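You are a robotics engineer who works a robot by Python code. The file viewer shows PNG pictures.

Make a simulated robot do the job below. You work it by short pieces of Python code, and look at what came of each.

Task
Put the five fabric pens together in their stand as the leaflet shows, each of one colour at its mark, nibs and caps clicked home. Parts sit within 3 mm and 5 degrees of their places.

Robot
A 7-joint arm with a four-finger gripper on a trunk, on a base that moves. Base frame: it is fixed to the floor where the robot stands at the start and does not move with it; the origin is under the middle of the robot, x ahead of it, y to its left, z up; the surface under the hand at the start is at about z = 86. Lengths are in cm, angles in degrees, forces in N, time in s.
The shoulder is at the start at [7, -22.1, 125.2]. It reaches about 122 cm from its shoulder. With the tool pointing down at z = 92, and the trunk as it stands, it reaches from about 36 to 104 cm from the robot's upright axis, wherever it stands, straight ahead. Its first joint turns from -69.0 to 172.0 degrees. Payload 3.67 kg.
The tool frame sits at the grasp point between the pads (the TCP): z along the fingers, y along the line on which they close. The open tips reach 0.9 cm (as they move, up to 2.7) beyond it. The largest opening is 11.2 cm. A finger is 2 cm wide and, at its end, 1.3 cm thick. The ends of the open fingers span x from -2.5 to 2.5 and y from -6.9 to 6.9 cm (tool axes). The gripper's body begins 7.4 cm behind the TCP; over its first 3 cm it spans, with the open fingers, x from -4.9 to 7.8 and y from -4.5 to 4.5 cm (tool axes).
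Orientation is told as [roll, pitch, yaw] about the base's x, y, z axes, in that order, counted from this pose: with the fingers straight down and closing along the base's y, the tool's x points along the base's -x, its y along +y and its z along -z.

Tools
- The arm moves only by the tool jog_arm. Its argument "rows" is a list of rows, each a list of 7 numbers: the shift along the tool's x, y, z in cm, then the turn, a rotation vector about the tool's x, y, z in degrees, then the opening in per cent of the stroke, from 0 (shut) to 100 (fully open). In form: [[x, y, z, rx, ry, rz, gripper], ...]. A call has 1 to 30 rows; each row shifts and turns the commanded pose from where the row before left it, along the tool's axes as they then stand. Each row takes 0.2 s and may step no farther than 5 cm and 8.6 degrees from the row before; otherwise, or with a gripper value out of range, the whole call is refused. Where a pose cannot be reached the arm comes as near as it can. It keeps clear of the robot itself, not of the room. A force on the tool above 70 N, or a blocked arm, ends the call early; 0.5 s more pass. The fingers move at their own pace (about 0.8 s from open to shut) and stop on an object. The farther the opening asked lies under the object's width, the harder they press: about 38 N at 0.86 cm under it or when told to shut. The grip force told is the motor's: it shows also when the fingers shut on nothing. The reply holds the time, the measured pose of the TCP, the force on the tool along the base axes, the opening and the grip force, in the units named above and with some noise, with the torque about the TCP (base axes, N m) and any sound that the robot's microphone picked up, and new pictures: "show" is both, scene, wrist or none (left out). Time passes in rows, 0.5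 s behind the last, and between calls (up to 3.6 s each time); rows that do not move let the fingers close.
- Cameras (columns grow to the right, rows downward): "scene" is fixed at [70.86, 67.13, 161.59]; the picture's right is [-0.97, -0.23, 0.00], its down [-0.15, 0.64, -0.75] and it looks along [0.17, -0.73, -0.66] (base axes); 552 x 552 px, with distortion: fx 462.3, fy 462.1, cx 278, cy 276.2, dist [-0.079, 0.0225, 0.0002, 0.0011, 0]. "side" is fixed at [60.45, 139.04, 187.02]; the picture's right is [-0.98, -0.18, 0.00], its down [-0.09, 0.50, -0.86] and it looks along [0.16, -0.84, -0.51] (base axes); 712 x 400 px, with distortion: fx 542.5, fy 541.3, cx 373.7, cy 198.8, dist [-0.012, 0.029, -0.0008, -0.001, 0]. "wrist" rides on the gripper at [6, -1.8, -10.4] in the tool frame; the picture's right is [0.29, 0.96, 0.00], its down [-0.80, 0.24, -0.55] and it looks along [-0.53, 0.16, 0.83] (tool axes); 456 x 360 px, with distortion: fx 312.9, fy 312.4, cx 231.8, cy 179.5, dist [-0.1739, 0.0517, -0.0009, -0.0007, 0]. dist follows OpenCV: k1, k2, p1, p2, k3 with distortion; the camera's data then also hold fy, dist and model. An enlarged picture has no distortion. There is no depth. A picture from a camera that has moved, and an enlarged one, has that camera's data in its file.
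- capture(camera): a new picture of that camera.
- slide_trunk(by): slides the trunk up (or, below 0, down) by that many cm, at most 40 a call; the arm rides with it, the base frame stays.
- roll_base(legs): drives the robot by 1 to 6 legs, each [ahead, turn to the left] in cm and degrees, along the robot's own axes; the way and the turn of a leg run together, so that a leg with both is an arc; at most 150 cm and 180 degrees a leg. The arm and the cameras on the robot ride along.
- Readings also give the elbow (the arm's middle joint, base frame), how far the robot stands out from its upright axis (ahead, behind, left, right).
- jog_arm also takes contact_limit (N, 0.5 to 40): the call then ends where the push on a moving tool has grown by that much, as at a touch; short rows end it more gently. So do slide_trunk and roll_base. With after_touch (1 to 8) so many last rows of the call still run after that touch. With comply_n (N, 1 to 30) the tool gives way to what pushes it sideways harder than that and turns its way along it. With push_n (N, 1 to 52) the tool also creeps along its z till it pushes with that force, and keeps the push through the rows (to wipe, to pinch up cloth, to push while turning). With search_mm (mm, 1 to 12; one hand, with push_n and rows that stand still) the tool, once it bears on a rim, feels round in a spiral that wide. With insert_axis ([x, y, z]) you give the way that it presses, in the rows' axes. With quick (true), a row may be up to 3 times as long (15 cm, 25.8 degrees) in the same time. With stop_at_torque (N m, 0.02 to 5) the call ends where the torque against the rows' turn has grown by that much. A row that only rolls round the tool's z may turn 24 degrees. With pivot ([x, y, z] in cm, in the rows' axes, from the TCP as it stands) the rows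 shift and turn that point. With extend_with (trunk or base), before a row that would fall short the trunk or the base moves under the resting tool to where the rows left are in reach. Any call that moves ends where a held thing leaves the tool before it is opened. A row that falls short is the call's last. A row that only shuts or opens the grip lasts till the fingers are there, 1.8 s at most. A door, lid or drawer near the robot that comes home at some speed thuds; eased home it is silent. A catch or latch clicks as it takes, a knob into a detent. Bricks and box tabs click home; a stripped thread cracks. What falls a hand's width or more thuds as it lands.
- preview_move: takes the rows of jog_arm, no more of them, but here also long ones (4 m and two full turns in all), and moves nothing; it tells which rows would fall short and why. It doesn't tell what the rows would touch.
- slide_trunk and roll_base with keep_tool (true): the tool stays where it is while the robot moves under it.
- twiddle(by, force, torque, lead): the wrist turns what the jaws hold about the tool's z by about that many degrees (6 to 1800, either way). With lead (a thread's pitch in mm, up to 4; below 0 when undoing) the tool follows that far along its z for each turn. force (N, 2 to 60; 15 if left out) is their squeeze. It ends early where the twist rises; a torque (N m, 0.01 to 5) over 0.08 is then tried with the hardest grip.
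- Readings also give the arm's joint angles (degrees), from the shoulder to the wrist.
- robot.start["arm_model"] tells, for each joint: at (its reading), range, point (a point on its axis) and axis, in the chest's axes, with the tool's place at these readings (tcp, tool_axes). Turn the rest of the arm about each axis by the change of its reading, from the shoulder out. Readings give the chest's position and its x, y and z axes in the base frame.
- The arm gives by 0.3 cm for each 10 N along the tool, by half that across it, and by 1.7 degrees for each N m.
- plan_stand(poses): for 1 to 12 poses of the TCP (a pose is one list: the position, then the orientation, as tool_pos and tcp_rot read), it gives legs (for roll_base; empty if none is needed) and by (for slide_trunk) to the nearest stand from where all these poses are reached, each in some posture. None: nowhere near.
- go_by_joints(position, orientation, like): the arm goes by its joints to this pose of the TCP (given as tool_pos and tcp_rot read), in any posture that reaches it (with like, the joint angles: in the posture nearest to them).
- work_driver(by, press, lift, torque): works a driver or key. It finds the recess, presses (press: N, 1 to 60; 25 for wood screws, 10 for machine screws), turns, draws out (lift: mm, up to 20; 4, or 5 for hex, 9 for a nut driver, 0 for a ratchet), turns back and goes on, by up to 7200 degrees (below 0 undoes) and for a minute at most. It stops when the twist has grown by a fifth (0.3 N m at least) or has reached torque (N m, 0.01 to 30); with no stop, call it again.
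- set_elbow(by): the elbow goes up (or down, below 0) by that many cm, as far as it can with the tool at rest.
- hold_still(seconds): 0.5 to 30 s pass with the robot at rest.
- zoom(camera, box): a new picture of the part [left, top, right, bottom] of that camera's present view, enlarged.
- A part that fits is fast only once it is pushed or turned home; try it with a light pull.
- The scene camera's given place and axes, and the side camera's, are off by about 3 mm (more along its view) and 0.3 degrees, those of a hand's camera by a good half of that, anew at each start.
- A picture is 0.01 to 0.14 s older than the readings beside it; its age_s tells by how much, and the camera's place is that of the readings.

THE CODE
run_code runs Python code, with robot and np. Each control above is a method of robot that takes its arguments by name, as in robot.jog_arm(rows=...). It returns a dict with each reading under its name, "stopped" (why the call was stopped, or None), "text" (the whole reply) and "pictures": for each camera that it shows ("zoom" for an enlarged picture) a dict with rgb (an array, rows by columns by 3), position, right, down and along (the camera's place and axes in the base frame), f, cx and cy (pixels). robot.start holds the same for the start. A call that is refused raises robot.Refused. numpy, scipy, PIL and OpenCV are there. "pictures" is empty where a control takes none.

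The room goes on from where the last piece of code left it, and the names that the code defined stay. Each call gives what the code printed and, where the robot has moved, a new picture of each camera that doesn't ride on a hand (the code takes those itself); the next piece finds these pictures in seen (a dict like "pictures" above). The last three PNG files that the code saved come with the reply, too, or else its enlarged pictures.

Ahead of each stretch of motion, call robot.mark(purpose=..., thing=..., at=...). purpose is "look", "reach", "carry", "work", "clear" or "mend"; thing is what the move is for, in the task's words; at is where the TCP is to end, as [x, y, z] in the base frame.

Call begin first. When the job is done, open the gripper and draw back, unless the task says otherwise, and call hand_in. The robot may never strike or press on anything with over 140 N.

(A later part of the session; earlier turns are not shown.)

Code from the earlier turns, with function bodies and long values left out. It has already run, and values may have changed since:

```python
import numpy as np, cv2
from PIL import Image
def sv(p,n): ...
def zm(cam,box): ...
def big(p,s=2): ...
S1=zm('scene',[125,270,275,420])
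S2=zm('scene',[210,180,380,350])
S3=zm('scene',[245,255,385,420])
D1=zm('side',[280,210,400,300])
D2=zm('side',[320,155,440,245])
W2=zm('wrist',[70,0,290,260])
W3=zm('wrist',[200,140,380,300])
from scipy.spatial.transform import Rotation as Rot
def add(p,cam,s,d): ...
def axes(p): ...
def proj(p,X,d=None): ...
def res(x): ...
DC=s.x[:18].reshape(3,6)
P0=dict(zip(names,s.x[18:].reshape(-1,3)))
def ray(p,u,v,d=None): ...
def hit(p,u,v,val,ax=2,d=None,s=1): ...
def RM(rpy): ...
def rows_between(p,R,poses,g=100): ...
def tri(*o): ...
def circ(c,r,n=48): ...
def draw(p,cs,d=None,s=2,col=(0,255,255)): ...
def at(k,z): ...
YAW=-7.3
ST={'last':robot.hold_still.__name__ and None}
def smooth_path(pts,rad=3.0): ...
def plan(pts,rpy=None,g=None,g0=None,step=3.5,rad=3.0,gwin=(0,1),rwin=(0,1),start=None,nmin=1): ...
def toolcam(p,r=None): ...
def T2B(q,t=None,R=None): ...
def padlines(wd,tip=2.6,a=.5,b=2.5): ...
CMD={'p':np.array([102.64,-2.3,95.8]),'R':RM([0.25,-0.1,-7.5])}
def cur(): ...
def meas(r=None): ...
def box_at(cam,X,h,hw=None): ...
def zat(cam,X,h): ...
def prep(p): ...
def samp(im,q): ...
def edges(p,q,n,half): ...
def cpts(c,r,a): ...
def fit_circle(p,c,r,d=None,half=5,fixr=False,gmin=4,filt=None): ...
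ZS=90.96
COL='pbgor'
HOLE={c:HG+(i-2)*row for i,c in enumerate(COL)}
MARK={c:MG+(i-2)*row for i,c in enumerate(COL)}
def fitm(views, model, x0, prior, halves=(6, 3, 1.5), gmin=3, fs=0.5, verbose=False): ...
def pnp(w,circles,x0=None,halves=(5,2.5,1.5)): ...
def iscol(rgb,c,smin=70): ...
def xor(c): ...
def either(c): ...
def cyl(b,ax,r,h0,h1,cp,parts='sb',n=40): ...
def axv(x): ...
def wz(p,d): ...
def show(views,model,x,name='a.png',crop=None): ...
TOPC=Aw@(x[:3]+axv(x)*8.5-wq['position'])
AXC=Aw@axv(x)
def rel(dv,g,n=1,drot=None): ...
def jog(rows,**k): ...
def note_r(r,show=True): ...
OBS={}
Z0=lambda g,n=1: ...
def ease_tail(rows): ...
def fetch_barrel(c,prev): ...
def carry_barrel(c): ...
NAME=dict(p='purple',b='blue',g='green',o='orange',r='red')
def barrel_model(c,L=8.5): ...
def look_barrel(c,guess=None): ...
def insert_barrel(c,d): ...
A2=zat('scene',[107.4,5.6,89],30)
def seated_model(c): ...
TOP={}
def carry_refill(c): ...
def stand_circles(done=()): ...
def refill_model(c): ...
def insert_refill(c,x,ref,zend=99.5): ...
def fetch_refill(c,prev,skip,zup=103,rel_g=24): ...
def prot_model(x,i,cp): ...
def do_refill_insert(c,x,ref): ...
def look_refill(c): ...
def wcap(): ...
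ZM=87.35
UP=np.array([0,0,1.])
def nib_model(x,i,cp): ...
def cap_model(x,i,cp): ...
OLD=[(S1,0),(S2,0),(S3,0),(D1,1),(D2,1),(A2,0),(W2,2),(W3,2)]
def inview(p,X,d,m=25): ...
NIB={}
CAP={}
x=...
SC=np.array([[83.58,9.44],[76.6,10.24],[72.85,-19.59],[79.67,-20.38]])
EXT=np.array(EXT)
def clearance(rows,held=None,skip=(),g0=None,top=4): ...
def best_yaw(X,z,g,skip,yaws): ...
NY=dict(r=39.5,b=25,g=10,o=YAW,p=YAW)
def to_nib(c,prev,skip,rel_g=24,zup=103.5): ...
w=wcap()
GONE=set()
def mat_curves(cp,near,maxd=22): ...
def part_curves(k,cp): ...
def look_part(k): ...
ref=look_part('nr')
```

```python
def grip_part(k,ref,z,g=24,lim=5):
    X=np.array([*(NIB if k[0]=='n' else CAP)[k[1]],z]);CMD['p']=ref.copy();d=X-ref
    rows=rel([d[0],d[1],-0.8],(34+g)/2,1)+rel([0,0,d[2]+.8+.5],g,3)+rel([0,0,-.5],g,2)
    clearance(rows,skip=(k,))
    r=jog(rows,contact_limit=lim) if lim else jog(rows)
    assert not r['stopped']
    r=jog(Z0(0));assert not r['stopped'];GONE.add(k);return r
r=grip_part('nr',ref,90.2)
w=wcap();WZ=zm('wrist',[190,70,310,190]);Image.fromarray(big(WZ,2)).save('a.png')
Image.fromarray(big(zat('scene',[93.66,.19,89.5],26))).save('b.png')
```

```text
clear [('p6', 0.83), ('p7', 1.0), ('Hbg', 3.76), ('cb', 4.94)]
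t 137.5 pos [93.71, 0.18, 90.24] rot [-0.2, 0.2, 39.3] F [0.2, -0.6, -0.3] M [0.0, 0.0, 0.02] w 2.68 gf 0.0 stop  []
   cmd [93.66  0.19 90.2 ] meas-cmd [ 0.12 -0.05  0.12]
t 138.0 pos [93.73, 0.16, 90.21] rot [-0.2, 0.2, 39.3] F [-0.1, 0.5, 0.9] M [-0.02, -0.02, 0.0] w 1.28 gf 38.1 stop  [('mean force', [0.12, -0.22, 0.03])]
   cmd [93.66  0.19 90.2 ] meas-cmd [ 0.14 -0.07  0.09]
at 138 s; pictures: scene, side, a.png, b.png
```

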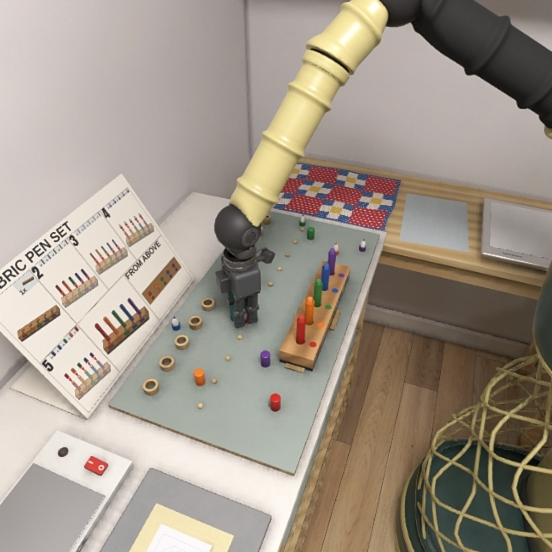

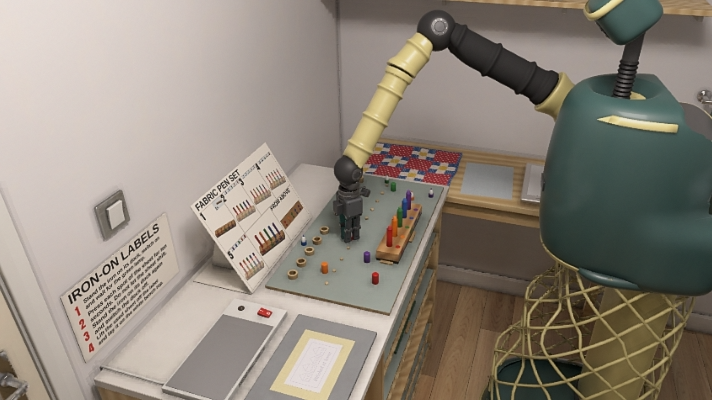

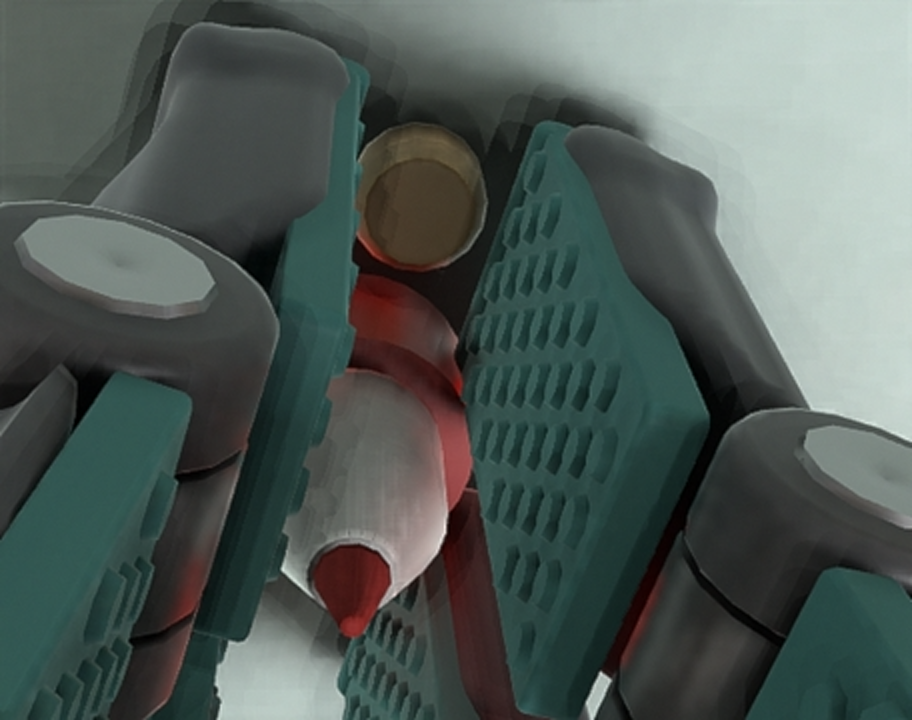

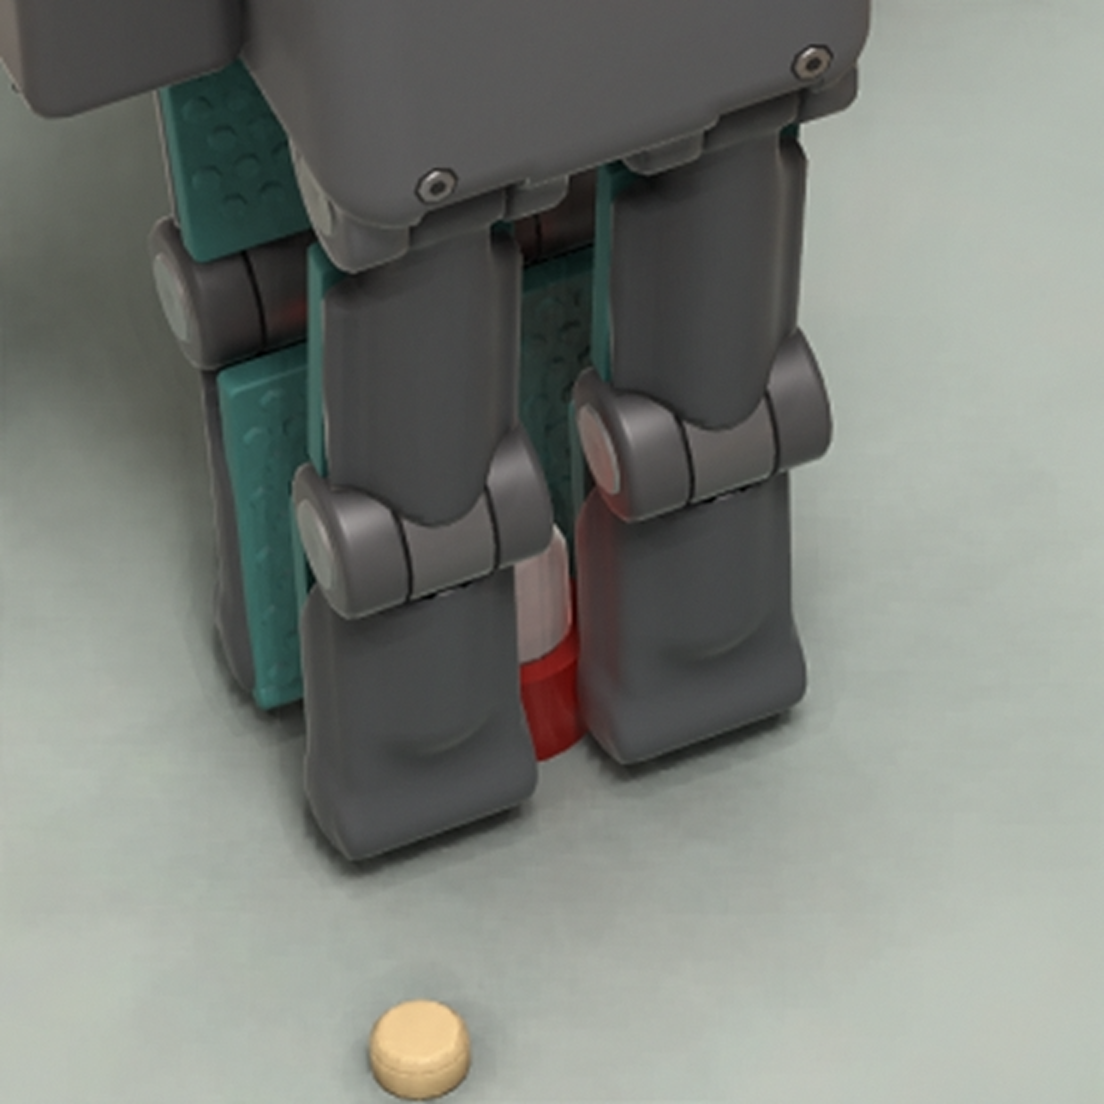

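```python
FT={}
def measure_refills(cols=COL,name='c.png'):
    G1=zat('scene',[78.6,-5.1,96],48);G2=zat('side',[78.6,-5.1,96],32);v=[(G1,DC[0]),(G2,DC[1])];cs=[]
    for c in cols:
        x,cnt,sd=fitm(v,prot_model,[*TOP[c][:2],96.885,*TOP[c][:2],97.9],[.12,.12,.01,.15,.15,.1],halves=(5,3,1.5))
        TOP[c]=x[:3];FT[c]=x[3:6];print(c,x.round(2),(x[3:5]-x[:2]).round(2),cnt)
        cs+=[m[0] for m in prot_model(x,0,G1['position'])]
    Image.fromarray(draw(G1,cs,DC[0])).save(name)
measure_refills()
def carry_small(c,what,zh,held,ztr=103.2):
    p,_=cur();H=FT[c]
    robot.mark(purpose='carry',thing=NAME[c]+' '+what,at=[float(H[0]),float(H[1]),zh-1.6])
    rows=ease_tail(plan([[p[0],p[1],ztr-3]]+CVIA(p,H,ztr)+[[H[0],H[1],ztr],[H[0],H[1],zh]],g=0,rad=[5]+[5]*len(CVIA(p,H,ztr))+[1.6],rwin=(.15,.8)))+Z0(0,2)
    assert clearance(rows[2:]and rows,held=held,skip=(what[0]+c,'f'+c,'b'+c)+SKIP)>0.1
    r=jog(rows);assert not r['stopped'] and r['grip_width']>1.1
def CVIA(p,H,z): return [[H[0]+6,H[1]-.77+np.clip((p[1]-H[1])*.15,-2,2),z]]
SKIP=()
for c in COL: OBS['f'+c]=(FT[c][:2],.55,98.0)
carry_small('r','nib',101.4,(0,.9,2.85))
w=wcap();Image.fromarray(big(w,3)).save('a.png')
Image.fromarray(big(zat('scene',FT['r']+[0,0,.5],26))).save('b.png')
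```

```text
p [ 77.24 -16.26  96.88  77.29 -16.25  97.89] [0.05 0.01] [(113, 115), (131, 133)]
b [ 77.85 -10.68  96.89  77.82 -10.64  97.89] [-0.03  0.04] [(125, 125), (118, 119)]
g [78.59 -5.14 96.88 78.6  -5.1  97.91] [0.   0.04] [(119, 119), (113, 117)]
o [79.38  0.57 96.88 79.39  0.59 97.85] [0.   0.02] [(99, 100), (102, 103)]
r [80.08  6.05 96.88 80.05  6.07 97.87] [-0.03  0.03] [(103, 105), (104, 105)]
   clear [('p6', 0.18), ('p7', 1.65), ('fo', 2.57), ('bo', 2.77)]
t 141.3 pos [79.99, 6.12, 101.37] rot [-0.2, -0.3, -7.1] F [-0.7, -0.5, 0.4] M [-0.01, 0.0, 0.0] w 1.28 gf 37.9 stop  [('mean force', [0.04, -0.21, -0.51])]
   cmd [ 80.05   6.07 101.4 ] meas-cmd [0.01 0.01 0.05]
at 141 s; pictures: scene, side, c.png, a.png, b.png
```

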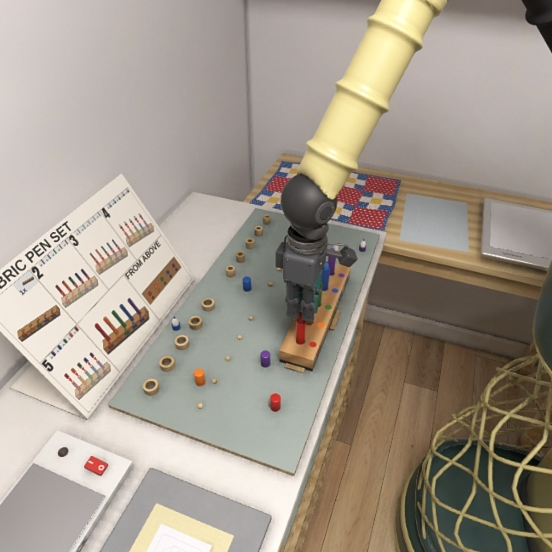

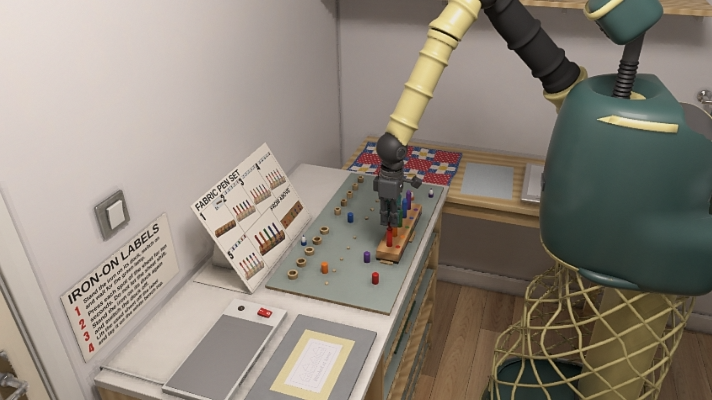

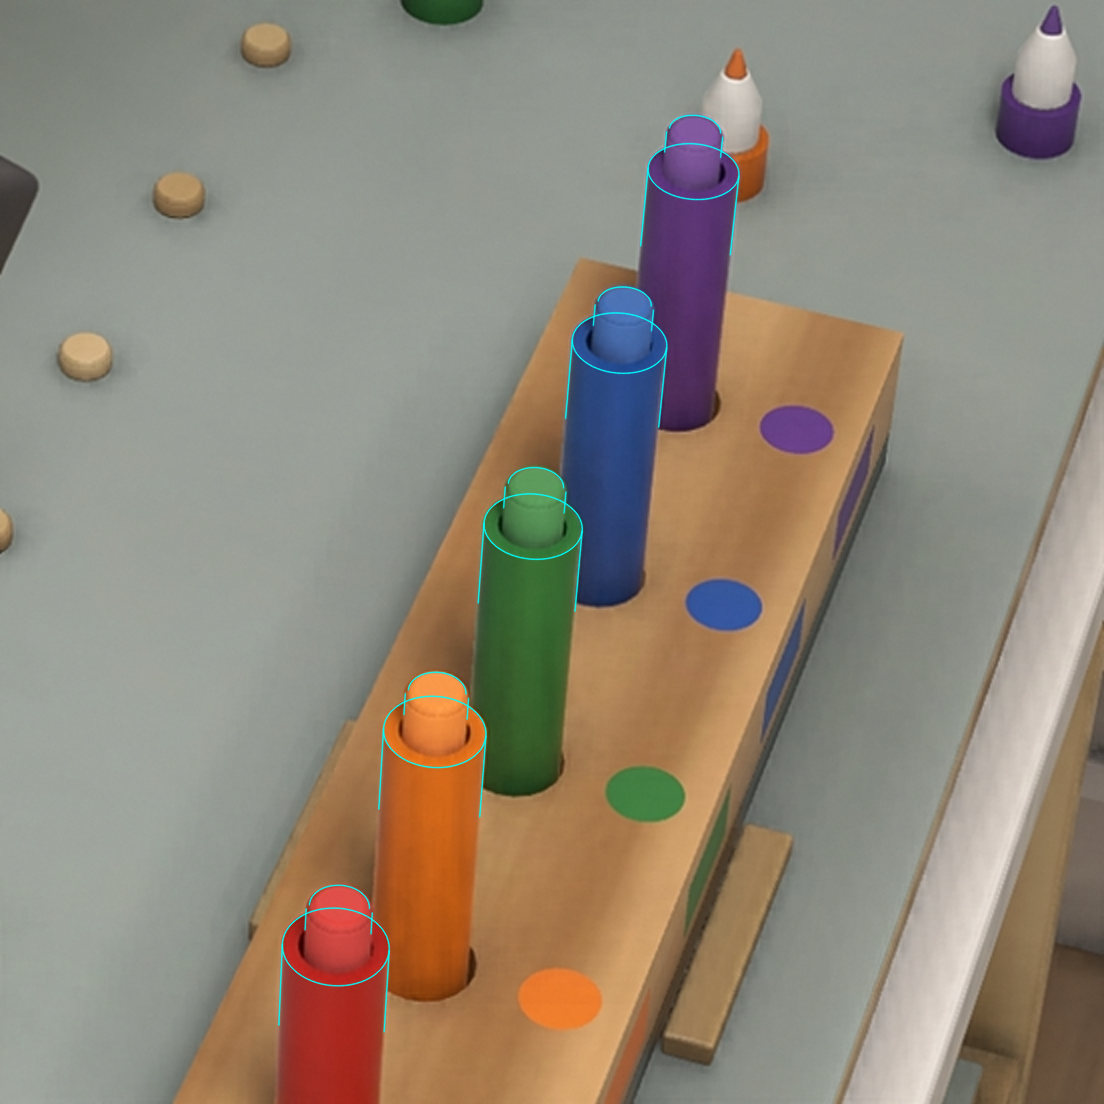

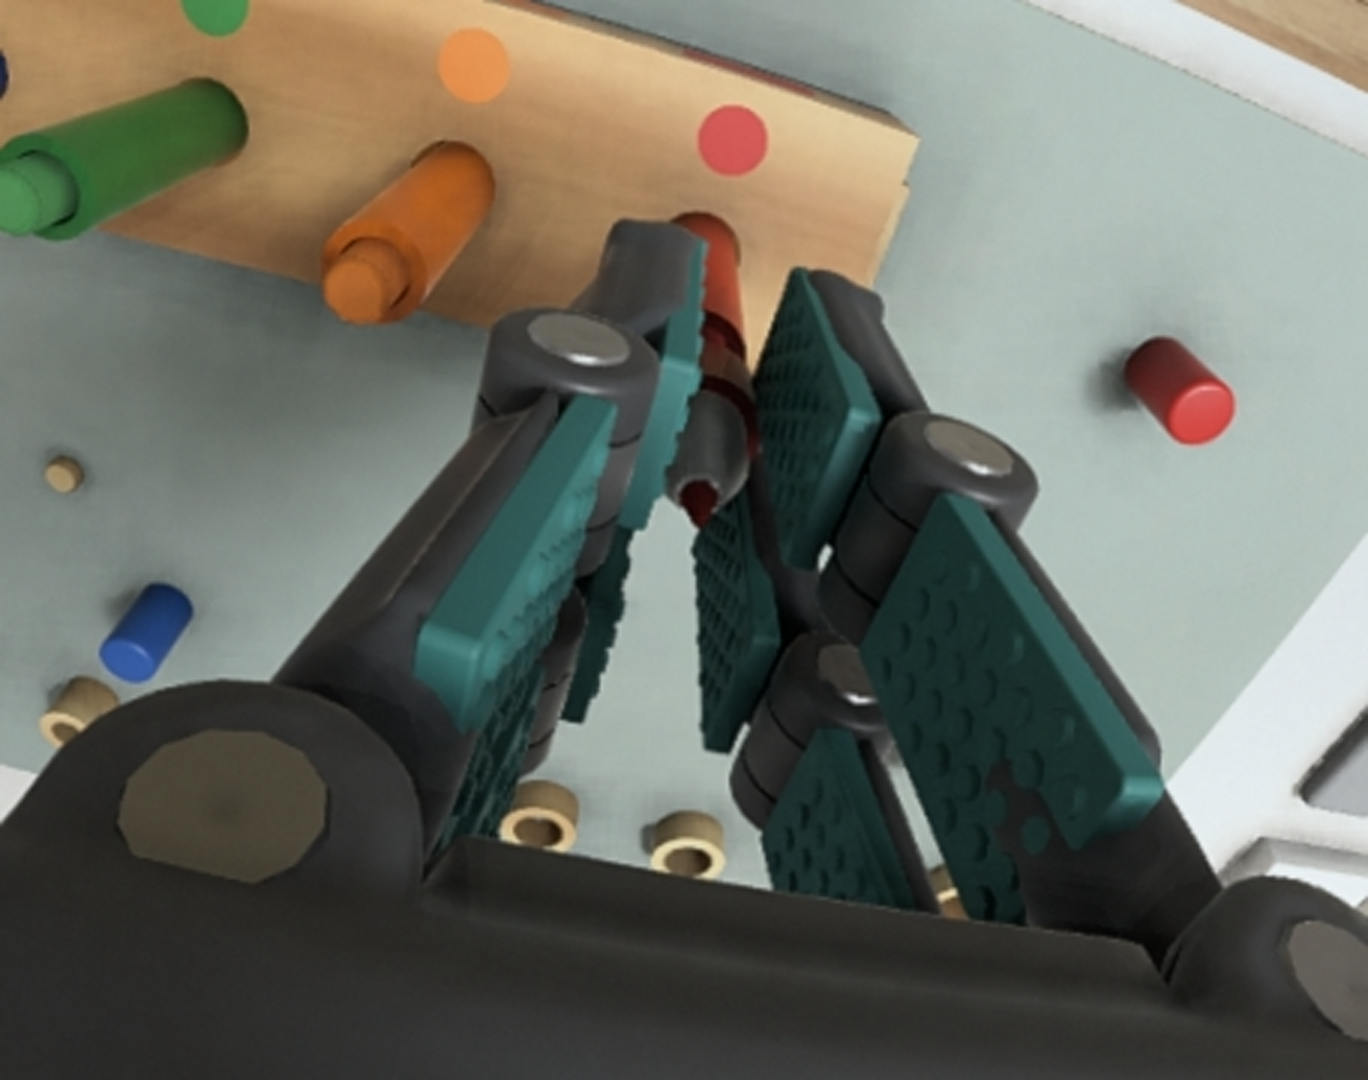

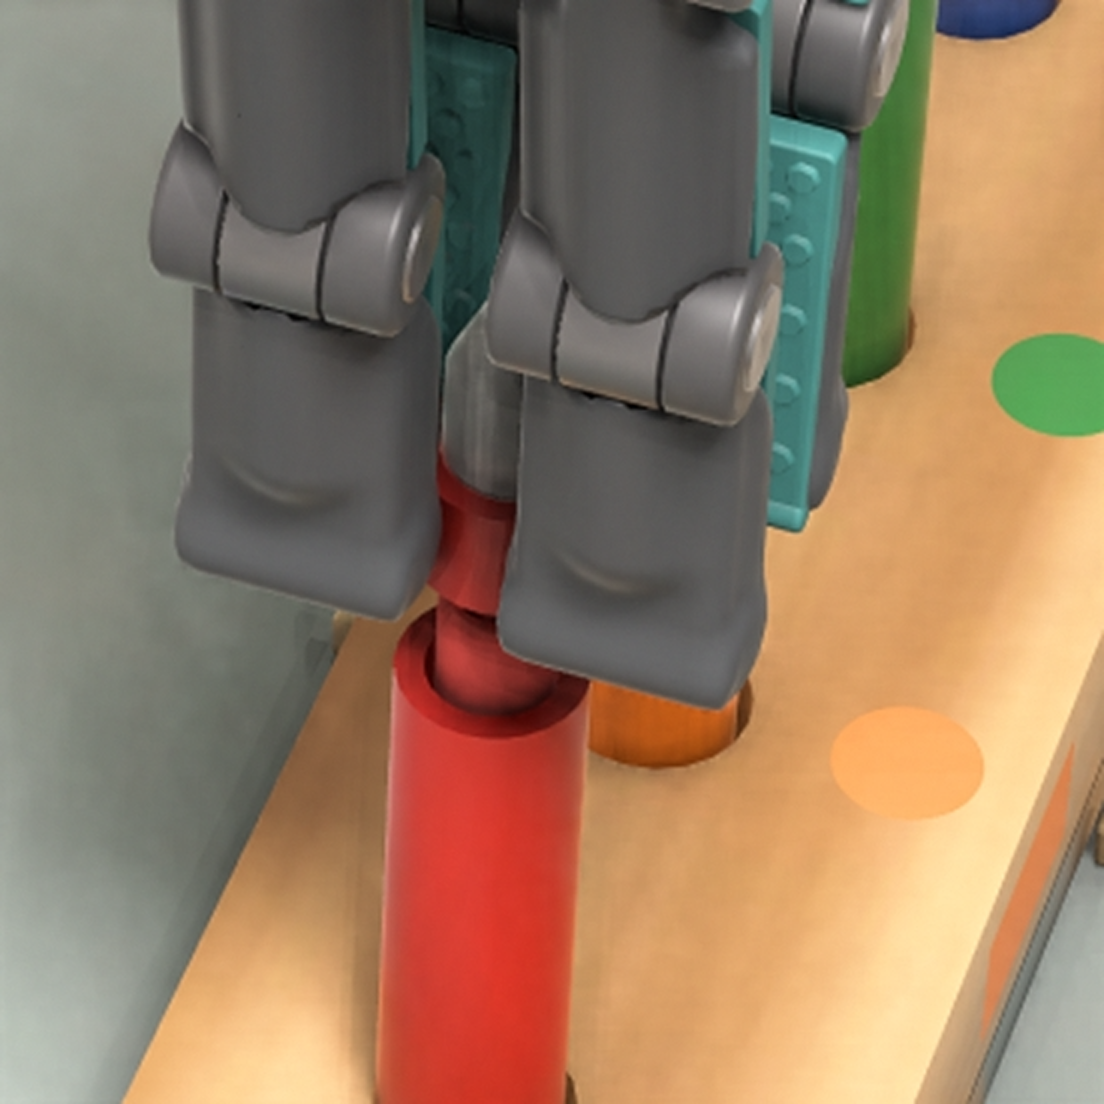

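```python
STATE={c:'refill' for c in COL}
def pen_curves(c,cp):
    t=TOP[c];base=HOLE[c]-[0,0,1.3];ax=(t-base)/np.linalg.norm(t-base)
    o=cyl(t,ax,.895,-5.5,0,cp,'s',30)
    if STATE[c]=='refill': o+=cyl(t,ax,.895,-1,0,cp,'t',20)+cyl(FT[c],ax,.55,-.7,-.1,cp,'s',8)
    if STATE[c]=='nib': o+=cyl(t,ax,.89,0,1.25,cp,'st',14)+cyl(t,ax,.65,1.25,2.15,cp,'sb',14)
    if STATE[c]=='cap': o+=cyl(t,ax,.96,1.25,4.2,cp,'sbk',20)
    return o
def look_stand(c,kind,below):
    w=wcap();cp=np.array(w['position'])
    cs=[circ(MARK[k],.742,60) for k in COL]+sum([pen_curves(k,cp) for k in COL if k!=c],[])+mat_curves(cp,HOLE[c],26)
    own=cyl(TOP[c],UP,.895,-5,0,cp,'s',30);cs.append(own[0] if own[0][0,1]>own[1][0,1] else own[1])
    cs=[(q,None) for q in cs if (((q-cp)@w['along'])>3).all() and np.abs(((q-cp)@w['right'])/((q-cp)@w['along'])).max()<1.1]
    dw,cnt,sd=fitm([(w,lambda x:x)],lambda x,i,cp:cs,[.06,-.03,.1,.1,-.17,-.1],[.12]*3+[.12]*3,halves=(5,2.5,1.5))
    wq=wz(w,dw);ref=wq['position']+axes(wq).T@TOPC;ax=axes(wq).T@AXC;b=ref-below*ax
    print('dw',dw.round(2),cnt,sd.round(2),'ref',ref.round(2),'tilt',np.degrees(ax[:2]).round(2),'axis at part foot',b.round(2))
    WZ=zm('wrist',[195,85,285,185]);G1=zat('scene',b,22);G2=zat('side',b,18)
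    views=[(WZ,dw),(G1,DC[0]),(G2,DC[1])]
    def model(x,i,cp):
        a=axv(x);a/=np.linalg.norm(a);bb=x[:3]
        if kind=='nib': o=cyl(bb,a,.89,0,1.25,cp,'sbt',24)+cyl(bb,a,.65,1.25,2.2,cp,'sb',20)+cyl(bb,a,.25,0,3.02,cp,'t',12)
        else: o=cyl(bb,a,.96,0,2.93,cp,'sbk',30)
        return [(q,None) for q in o]
    x0=[*b,*np.degrees(ax[:2])]
    x,cnt,sd=fitm(views,model,x0,[.04,.04,.08,.8,.8],halves=(4,2.5,1.5))
    print('held',x.round(2),cnt,sd.round(2),'to target',(FT[c]-x[:3]).round(3),'axis only',(FT[c]-b).round(3))
    show(views,lambda x,i,cp:model(x,i,cp)+[(q,None) for q in pen_curves(c,cp)][2:],x)
    return x,ref,b
x,ref,b=look_stand('r','nib',2.85)
```

```text
dw [-0.1  -0.02  0.12  0.07 -0.2  -0.14] [(427, 453)] [0.01 0.01 0.01 0.04 0.03 0.01] ref [ 79.95   6.09 101.42] tilt [-0.34  0.45] axis at part foot [79.96  6.07 98.57]
held [79.99  6.08 98.51 -0.34  0.27] [(46, 54), (25, 26), (21, 25)] [0.  0.  0.  0.1 0.1] to target [ 0.062 -0.009 -0.642] axis only [ 0.086  0.005 -0.704]
at 141 s; pictures: a.png
```

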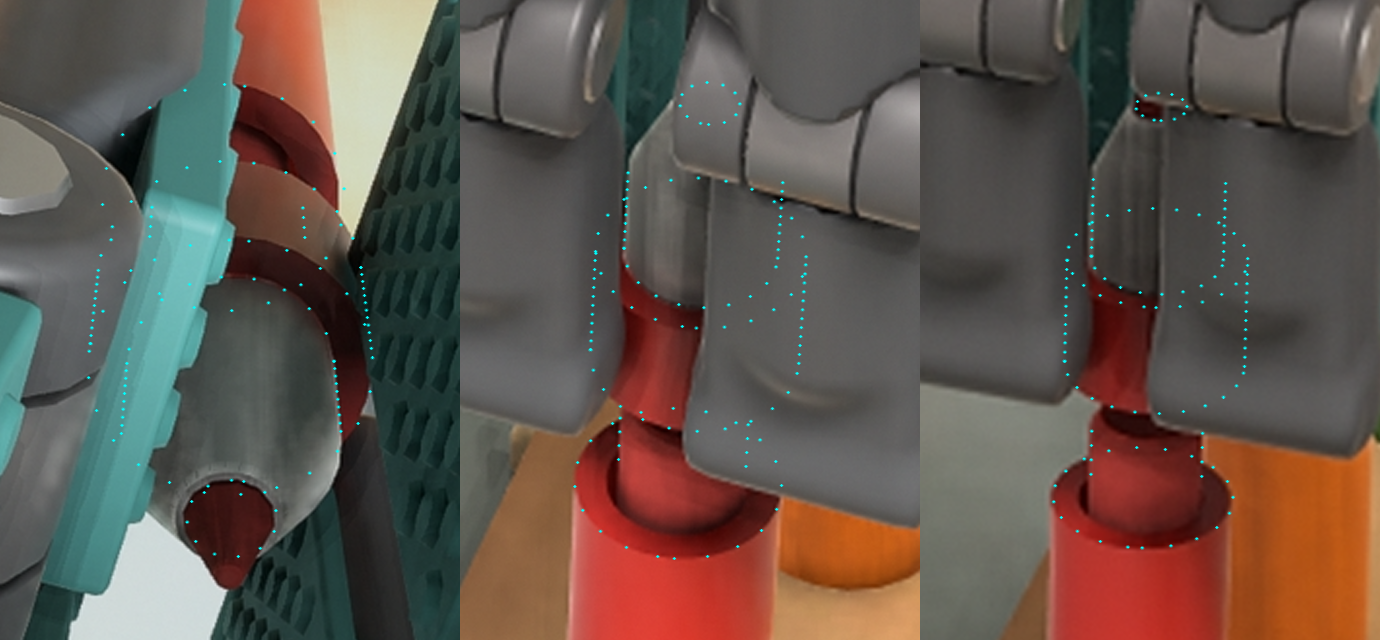

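```python
CMD['p']=ref.copy()
robot.mark(purpose='work',thing='red nib',at=[80.05,6.07,99.75])
rows=rel([0.07,0,-0.15],0,1)+rel([0,0,-1.0],0,4)+rel([0,0,-0.75],0,5)
r=jog(rows,contact_limit=6);print([l for l in r['text'].split('\n') if 'sound' in l or 'click' in l or 'hear' in l])
x,ref,b=look_stand('r','nib',2.9)
```

```text
t 144.2 pos [80.07, 6.09, 99.81] rot [-0.2, -0.2, -7.1] F [-0.1, 0.3, 1.1] M [0.05, 0.05, 0.03] w 1.28 gf 38.5 stop stopped in row 10: the force on the tool changed by as much  [('heard', 'snap')]
   cmd [80.02  6.09 99.89] meas-cmd [ 0.12 -0.04  0.  ]
['heard: snap']
dw [ 0.19  0.04  0.09  0.03 -0.09 -0.13] [(369, 398)] [0.01 0.01 0.01 0.03 0.03 0.01] ref [80.1   6.07 99.75] tilt [-0.11  0.45] axis at part foot [80.1   6.05 96.85]
held [80.1   6.06 96.84  0.19  0.08] [(69, 77), (27, 29), (35, 40)] [0.   0.   0.   0.09 0.07] to target [-0.053  0.009  1.033] axis only [-0.054  0.023  1.018]
at 144 s; pictures: scene, side, a.png
```

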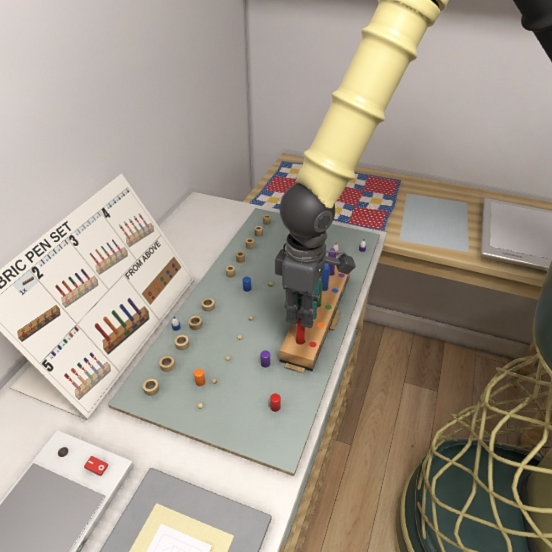

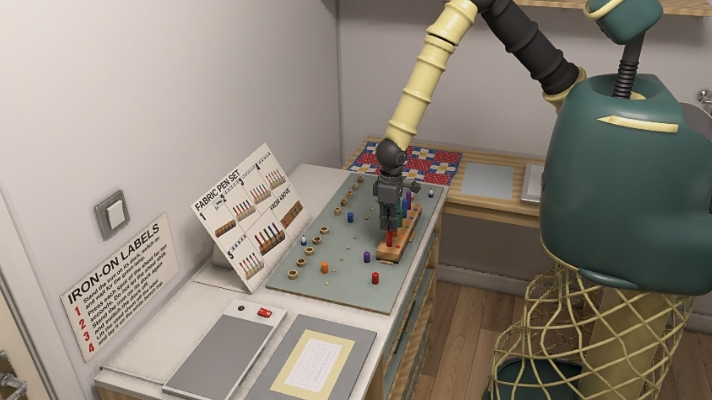

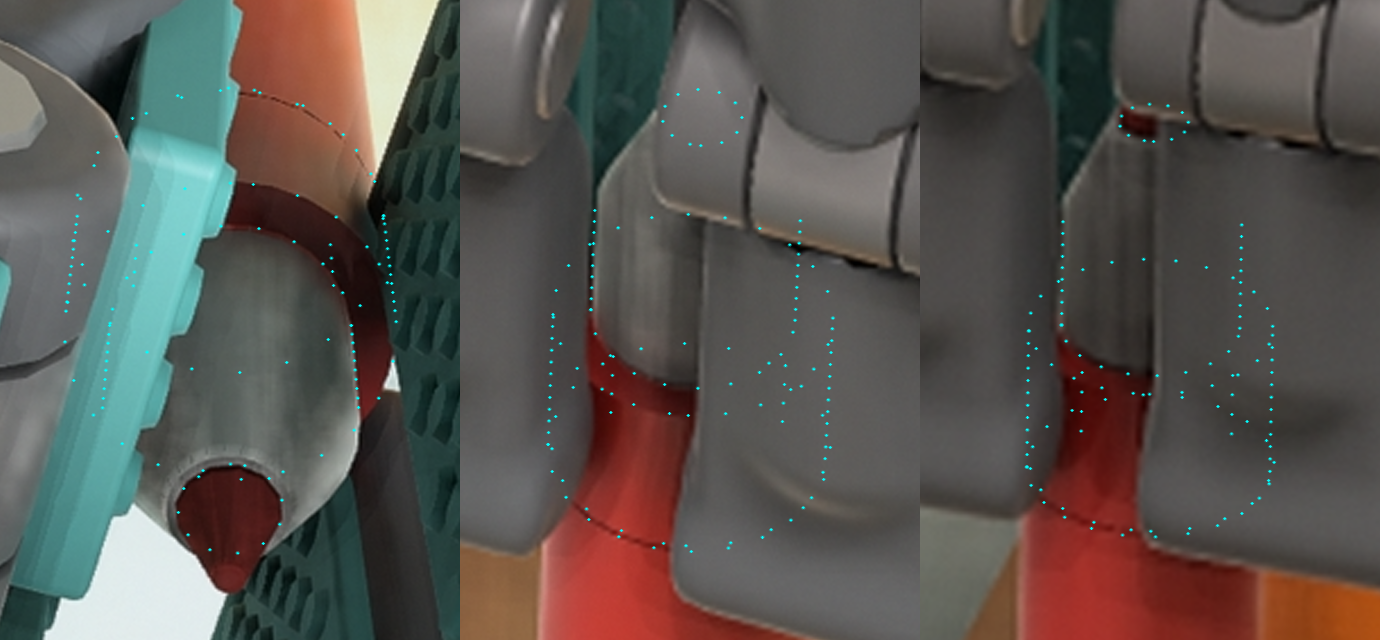

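```python
CMD['p']=ref.copy()
def heard(r): return r.get('heard')
def seam_pics(c,name,z=97.2):
    X=np.array([*TOP[c][:2],z]);a=zm('wrist',[195,85,285,185])['rgb'];b_=zat('scene',X,20)['rgb'];d=zat('side',X,15)['rgb']
    ims=[cv2.resize(i,(int(i.shape[1]*450/i.shape[0]),450)) for i in (a,b_,d[:,156:556])]
    Image.fromarray(np.hstack(ims)).save(name)
r=jog(rel([0,0,0.5],0,2)+Z0(0,1));seam_pics('r','a.png')
```

```text
t 144.8 pos [80.05, 6.02, 100.07] rot [-0.2, -0.2, -7.1] F [-0.5, -0.8, -0.4] M [-0.03, 0.01, 0.03] w 1.28 gf 37.6 stop  []
   cmd [ 80.1    6.07 100.25] meas-cmd [ 0.02 -0.09 -0.1 ]
at 145 s; pictures: scene, side, a.png
```

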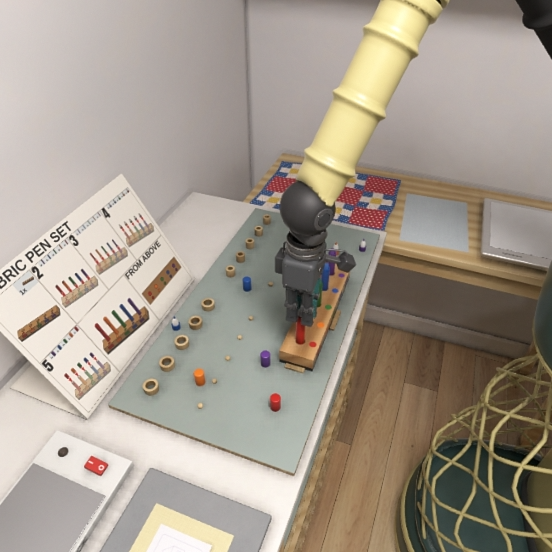

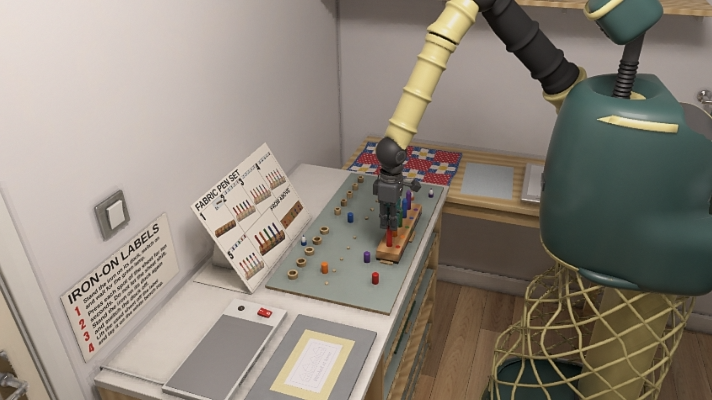

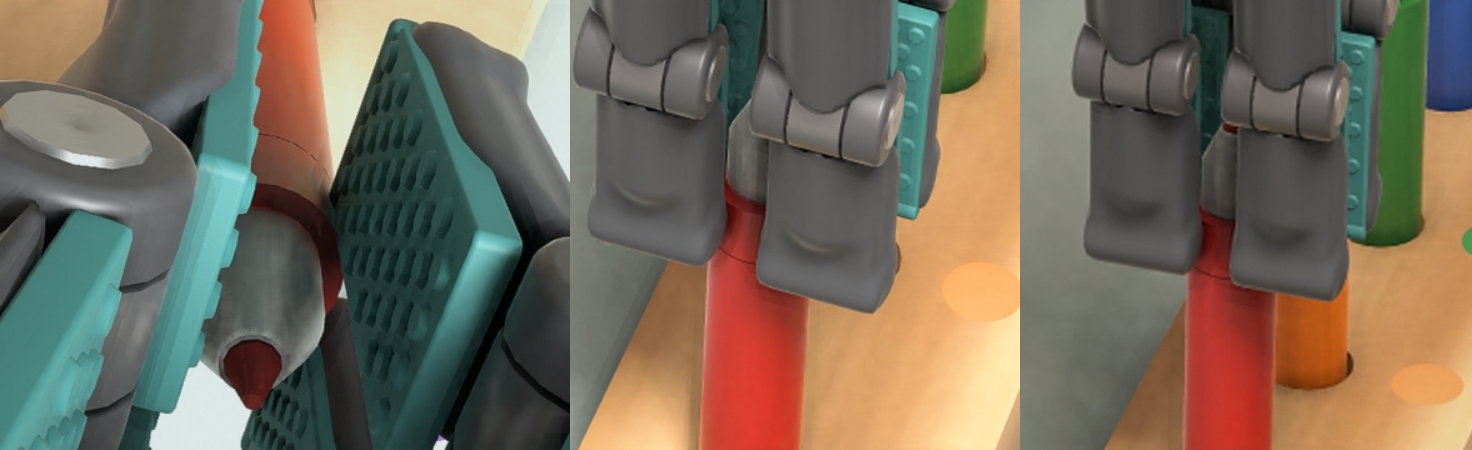

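```python
jog(rel([0,0,-0.48],0,2))
def nib_done(c): STATE[c]='nib';OBS['n'+c]=(TOP[c][:2],.9,100.6)
nib_done('r')
CMD['R']=RM([-0.25,-0.15,-7.1])
to_nib('b','red nib',('fr','br','nr'),rel_g=26,zup=105)
ref=look_part('nb')
Image.fromarray(big(wcap(),2)).save('a.png')
```

```text
t 145.6 pos [80.05, 6.15, 99.7] rot [-0.2, -0.2, -7.1] F [-0.2, -0.4, 0.2] M [-0.03, 0.07, -0.03] w 1.28 gf 37.8 stop  []
   cmd [80.1   6.07 99.77] meas-cmd [0.02 0.04 0.01]
t 146.1 pos [80.07, 6.14, 99.69] rot [-0.2, -0.2, -7.1] F [0.0, -0.5, 1.3] M [0.0, 0.04, 0.02] w 2.84 gf 0.1 stop  [('mean force', [-0.15, -0.21, 0.28])]
   cmd [80.1   6.07 99.77] meas-cmd [ 0.04  0.03 -0.  ]
   clear [('nb', 1.07), ('bo', 2.03), ('leaflet', 2.08), ('fo', 2.25)]
t 150.0 pos [107.33, 5.37, 94.44] rot [0.4, 0.0, 24.6] F [0.1, 0.0, 0.4] M [-0.04, 0.02, -0.01] w 3.8 gf 0.1 stop  [('mean force', [-0.39, 0.16, -0.19])]
   cmd [107.38   5.55  94.6 ] meas-cmd [ 0.02 -0.22 -0.08]
dw [ 0.05  0.24 -0.2   0.01 -0.13 -0.14] [(34, 37), (0, 0)] [0.03 0.02 0.04 0.09 0.09 0.07] ref [107.39   5.46  94.24] tilt [0.1  0.01] off [-0.01  0.09]
at 150 s; pictures: scene, side, b.png, a.png
```

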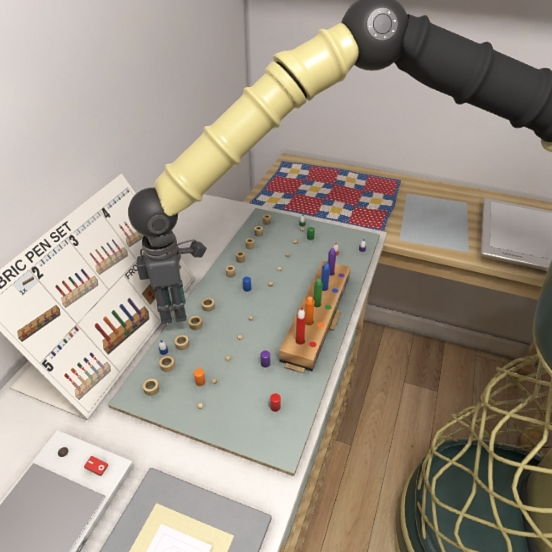

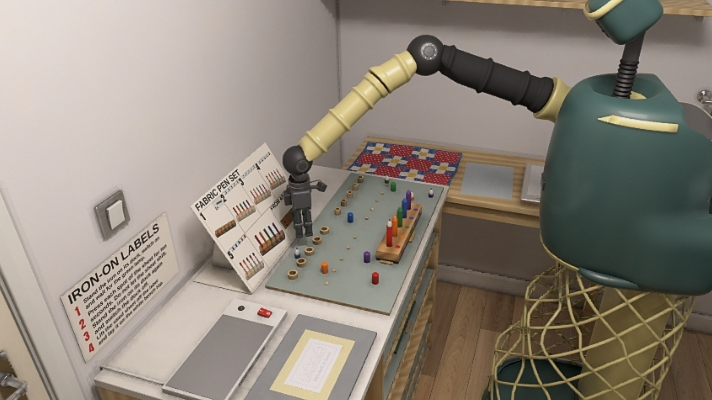

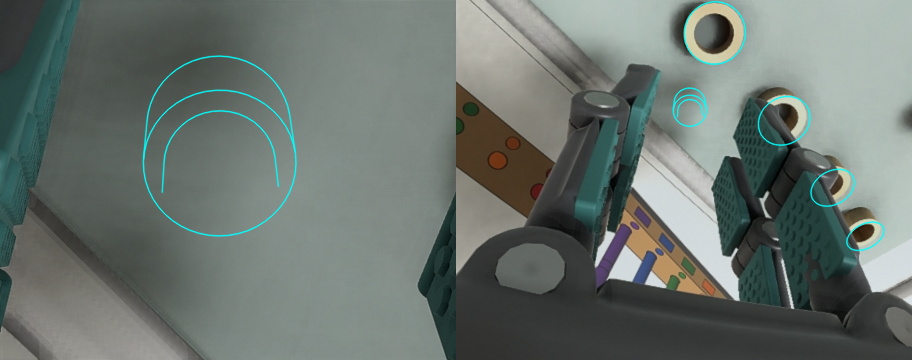

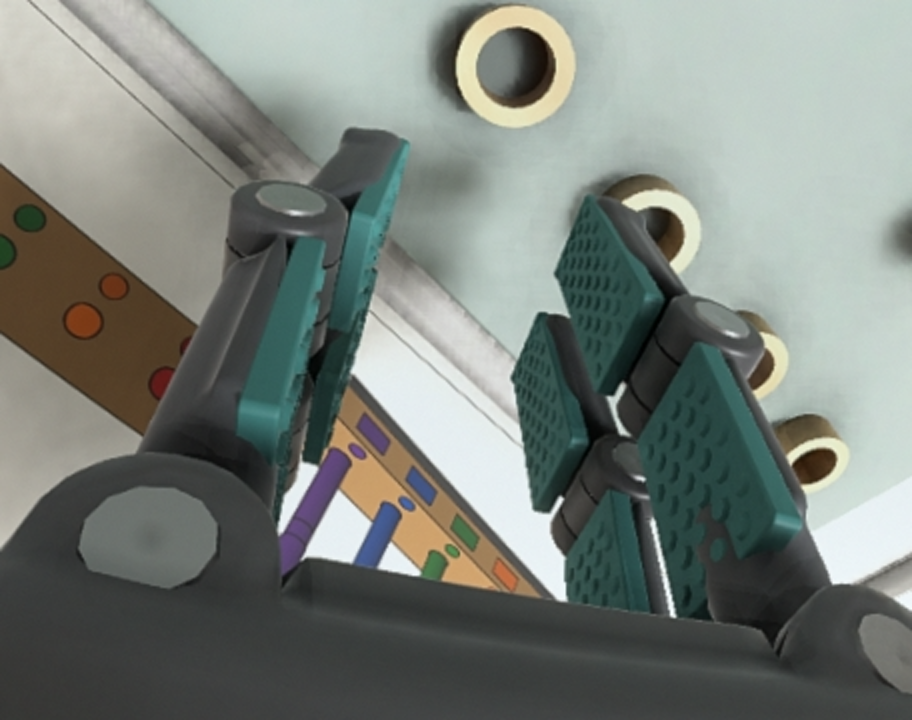

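```python
A3=zm('scene',[130,305,215,390]);A4=zm('side',[270,230,350,290])
Image.fromarray(big(A3)).save('a.png');Image.fromarray(big(A4)).save('b.png')
A5=zm('scene',[190,190,390,420]);Image.fromarray(big(A5)).save('c.png')
print(ST['last']['text'])
```

```text
clock: 150.0
tool_pos: [107.33, 5.37, 94.44]
tcp_rot: [0.4, 0.0, 24.6]
contact_force: [0.1, 0.0, 0.4]
mean force: [-0.39, 0.16, -0.19]
moment: [-0.04, 0.02, -0.01]
grip_width: 3.8
grasp_force: 0.1
joint angles: [112.7, -2.8, 31.0, 67.3, -34.3, -53.9, 12.9]
elbow: [73.7, -17.51, 142.59]
joints allow a turn about the tool's z of: [190.0, -200.0]
trunk travel left (down, up): [-70.2, 13.8]
robot x, y, heading: [17.99, -0.12, 0.1]
stands out: [96.3, 28.0, 30.0, 30.0]
chest position: [17.96, 0.04, 125.47]
chest axes: [[1.0, 0.0, -0.0003], [0.0, 1.0, 0.0002], [0.0003, -0.0002, 1.0]]
at 150 s; pictures: a.png, b.png, c.png
```

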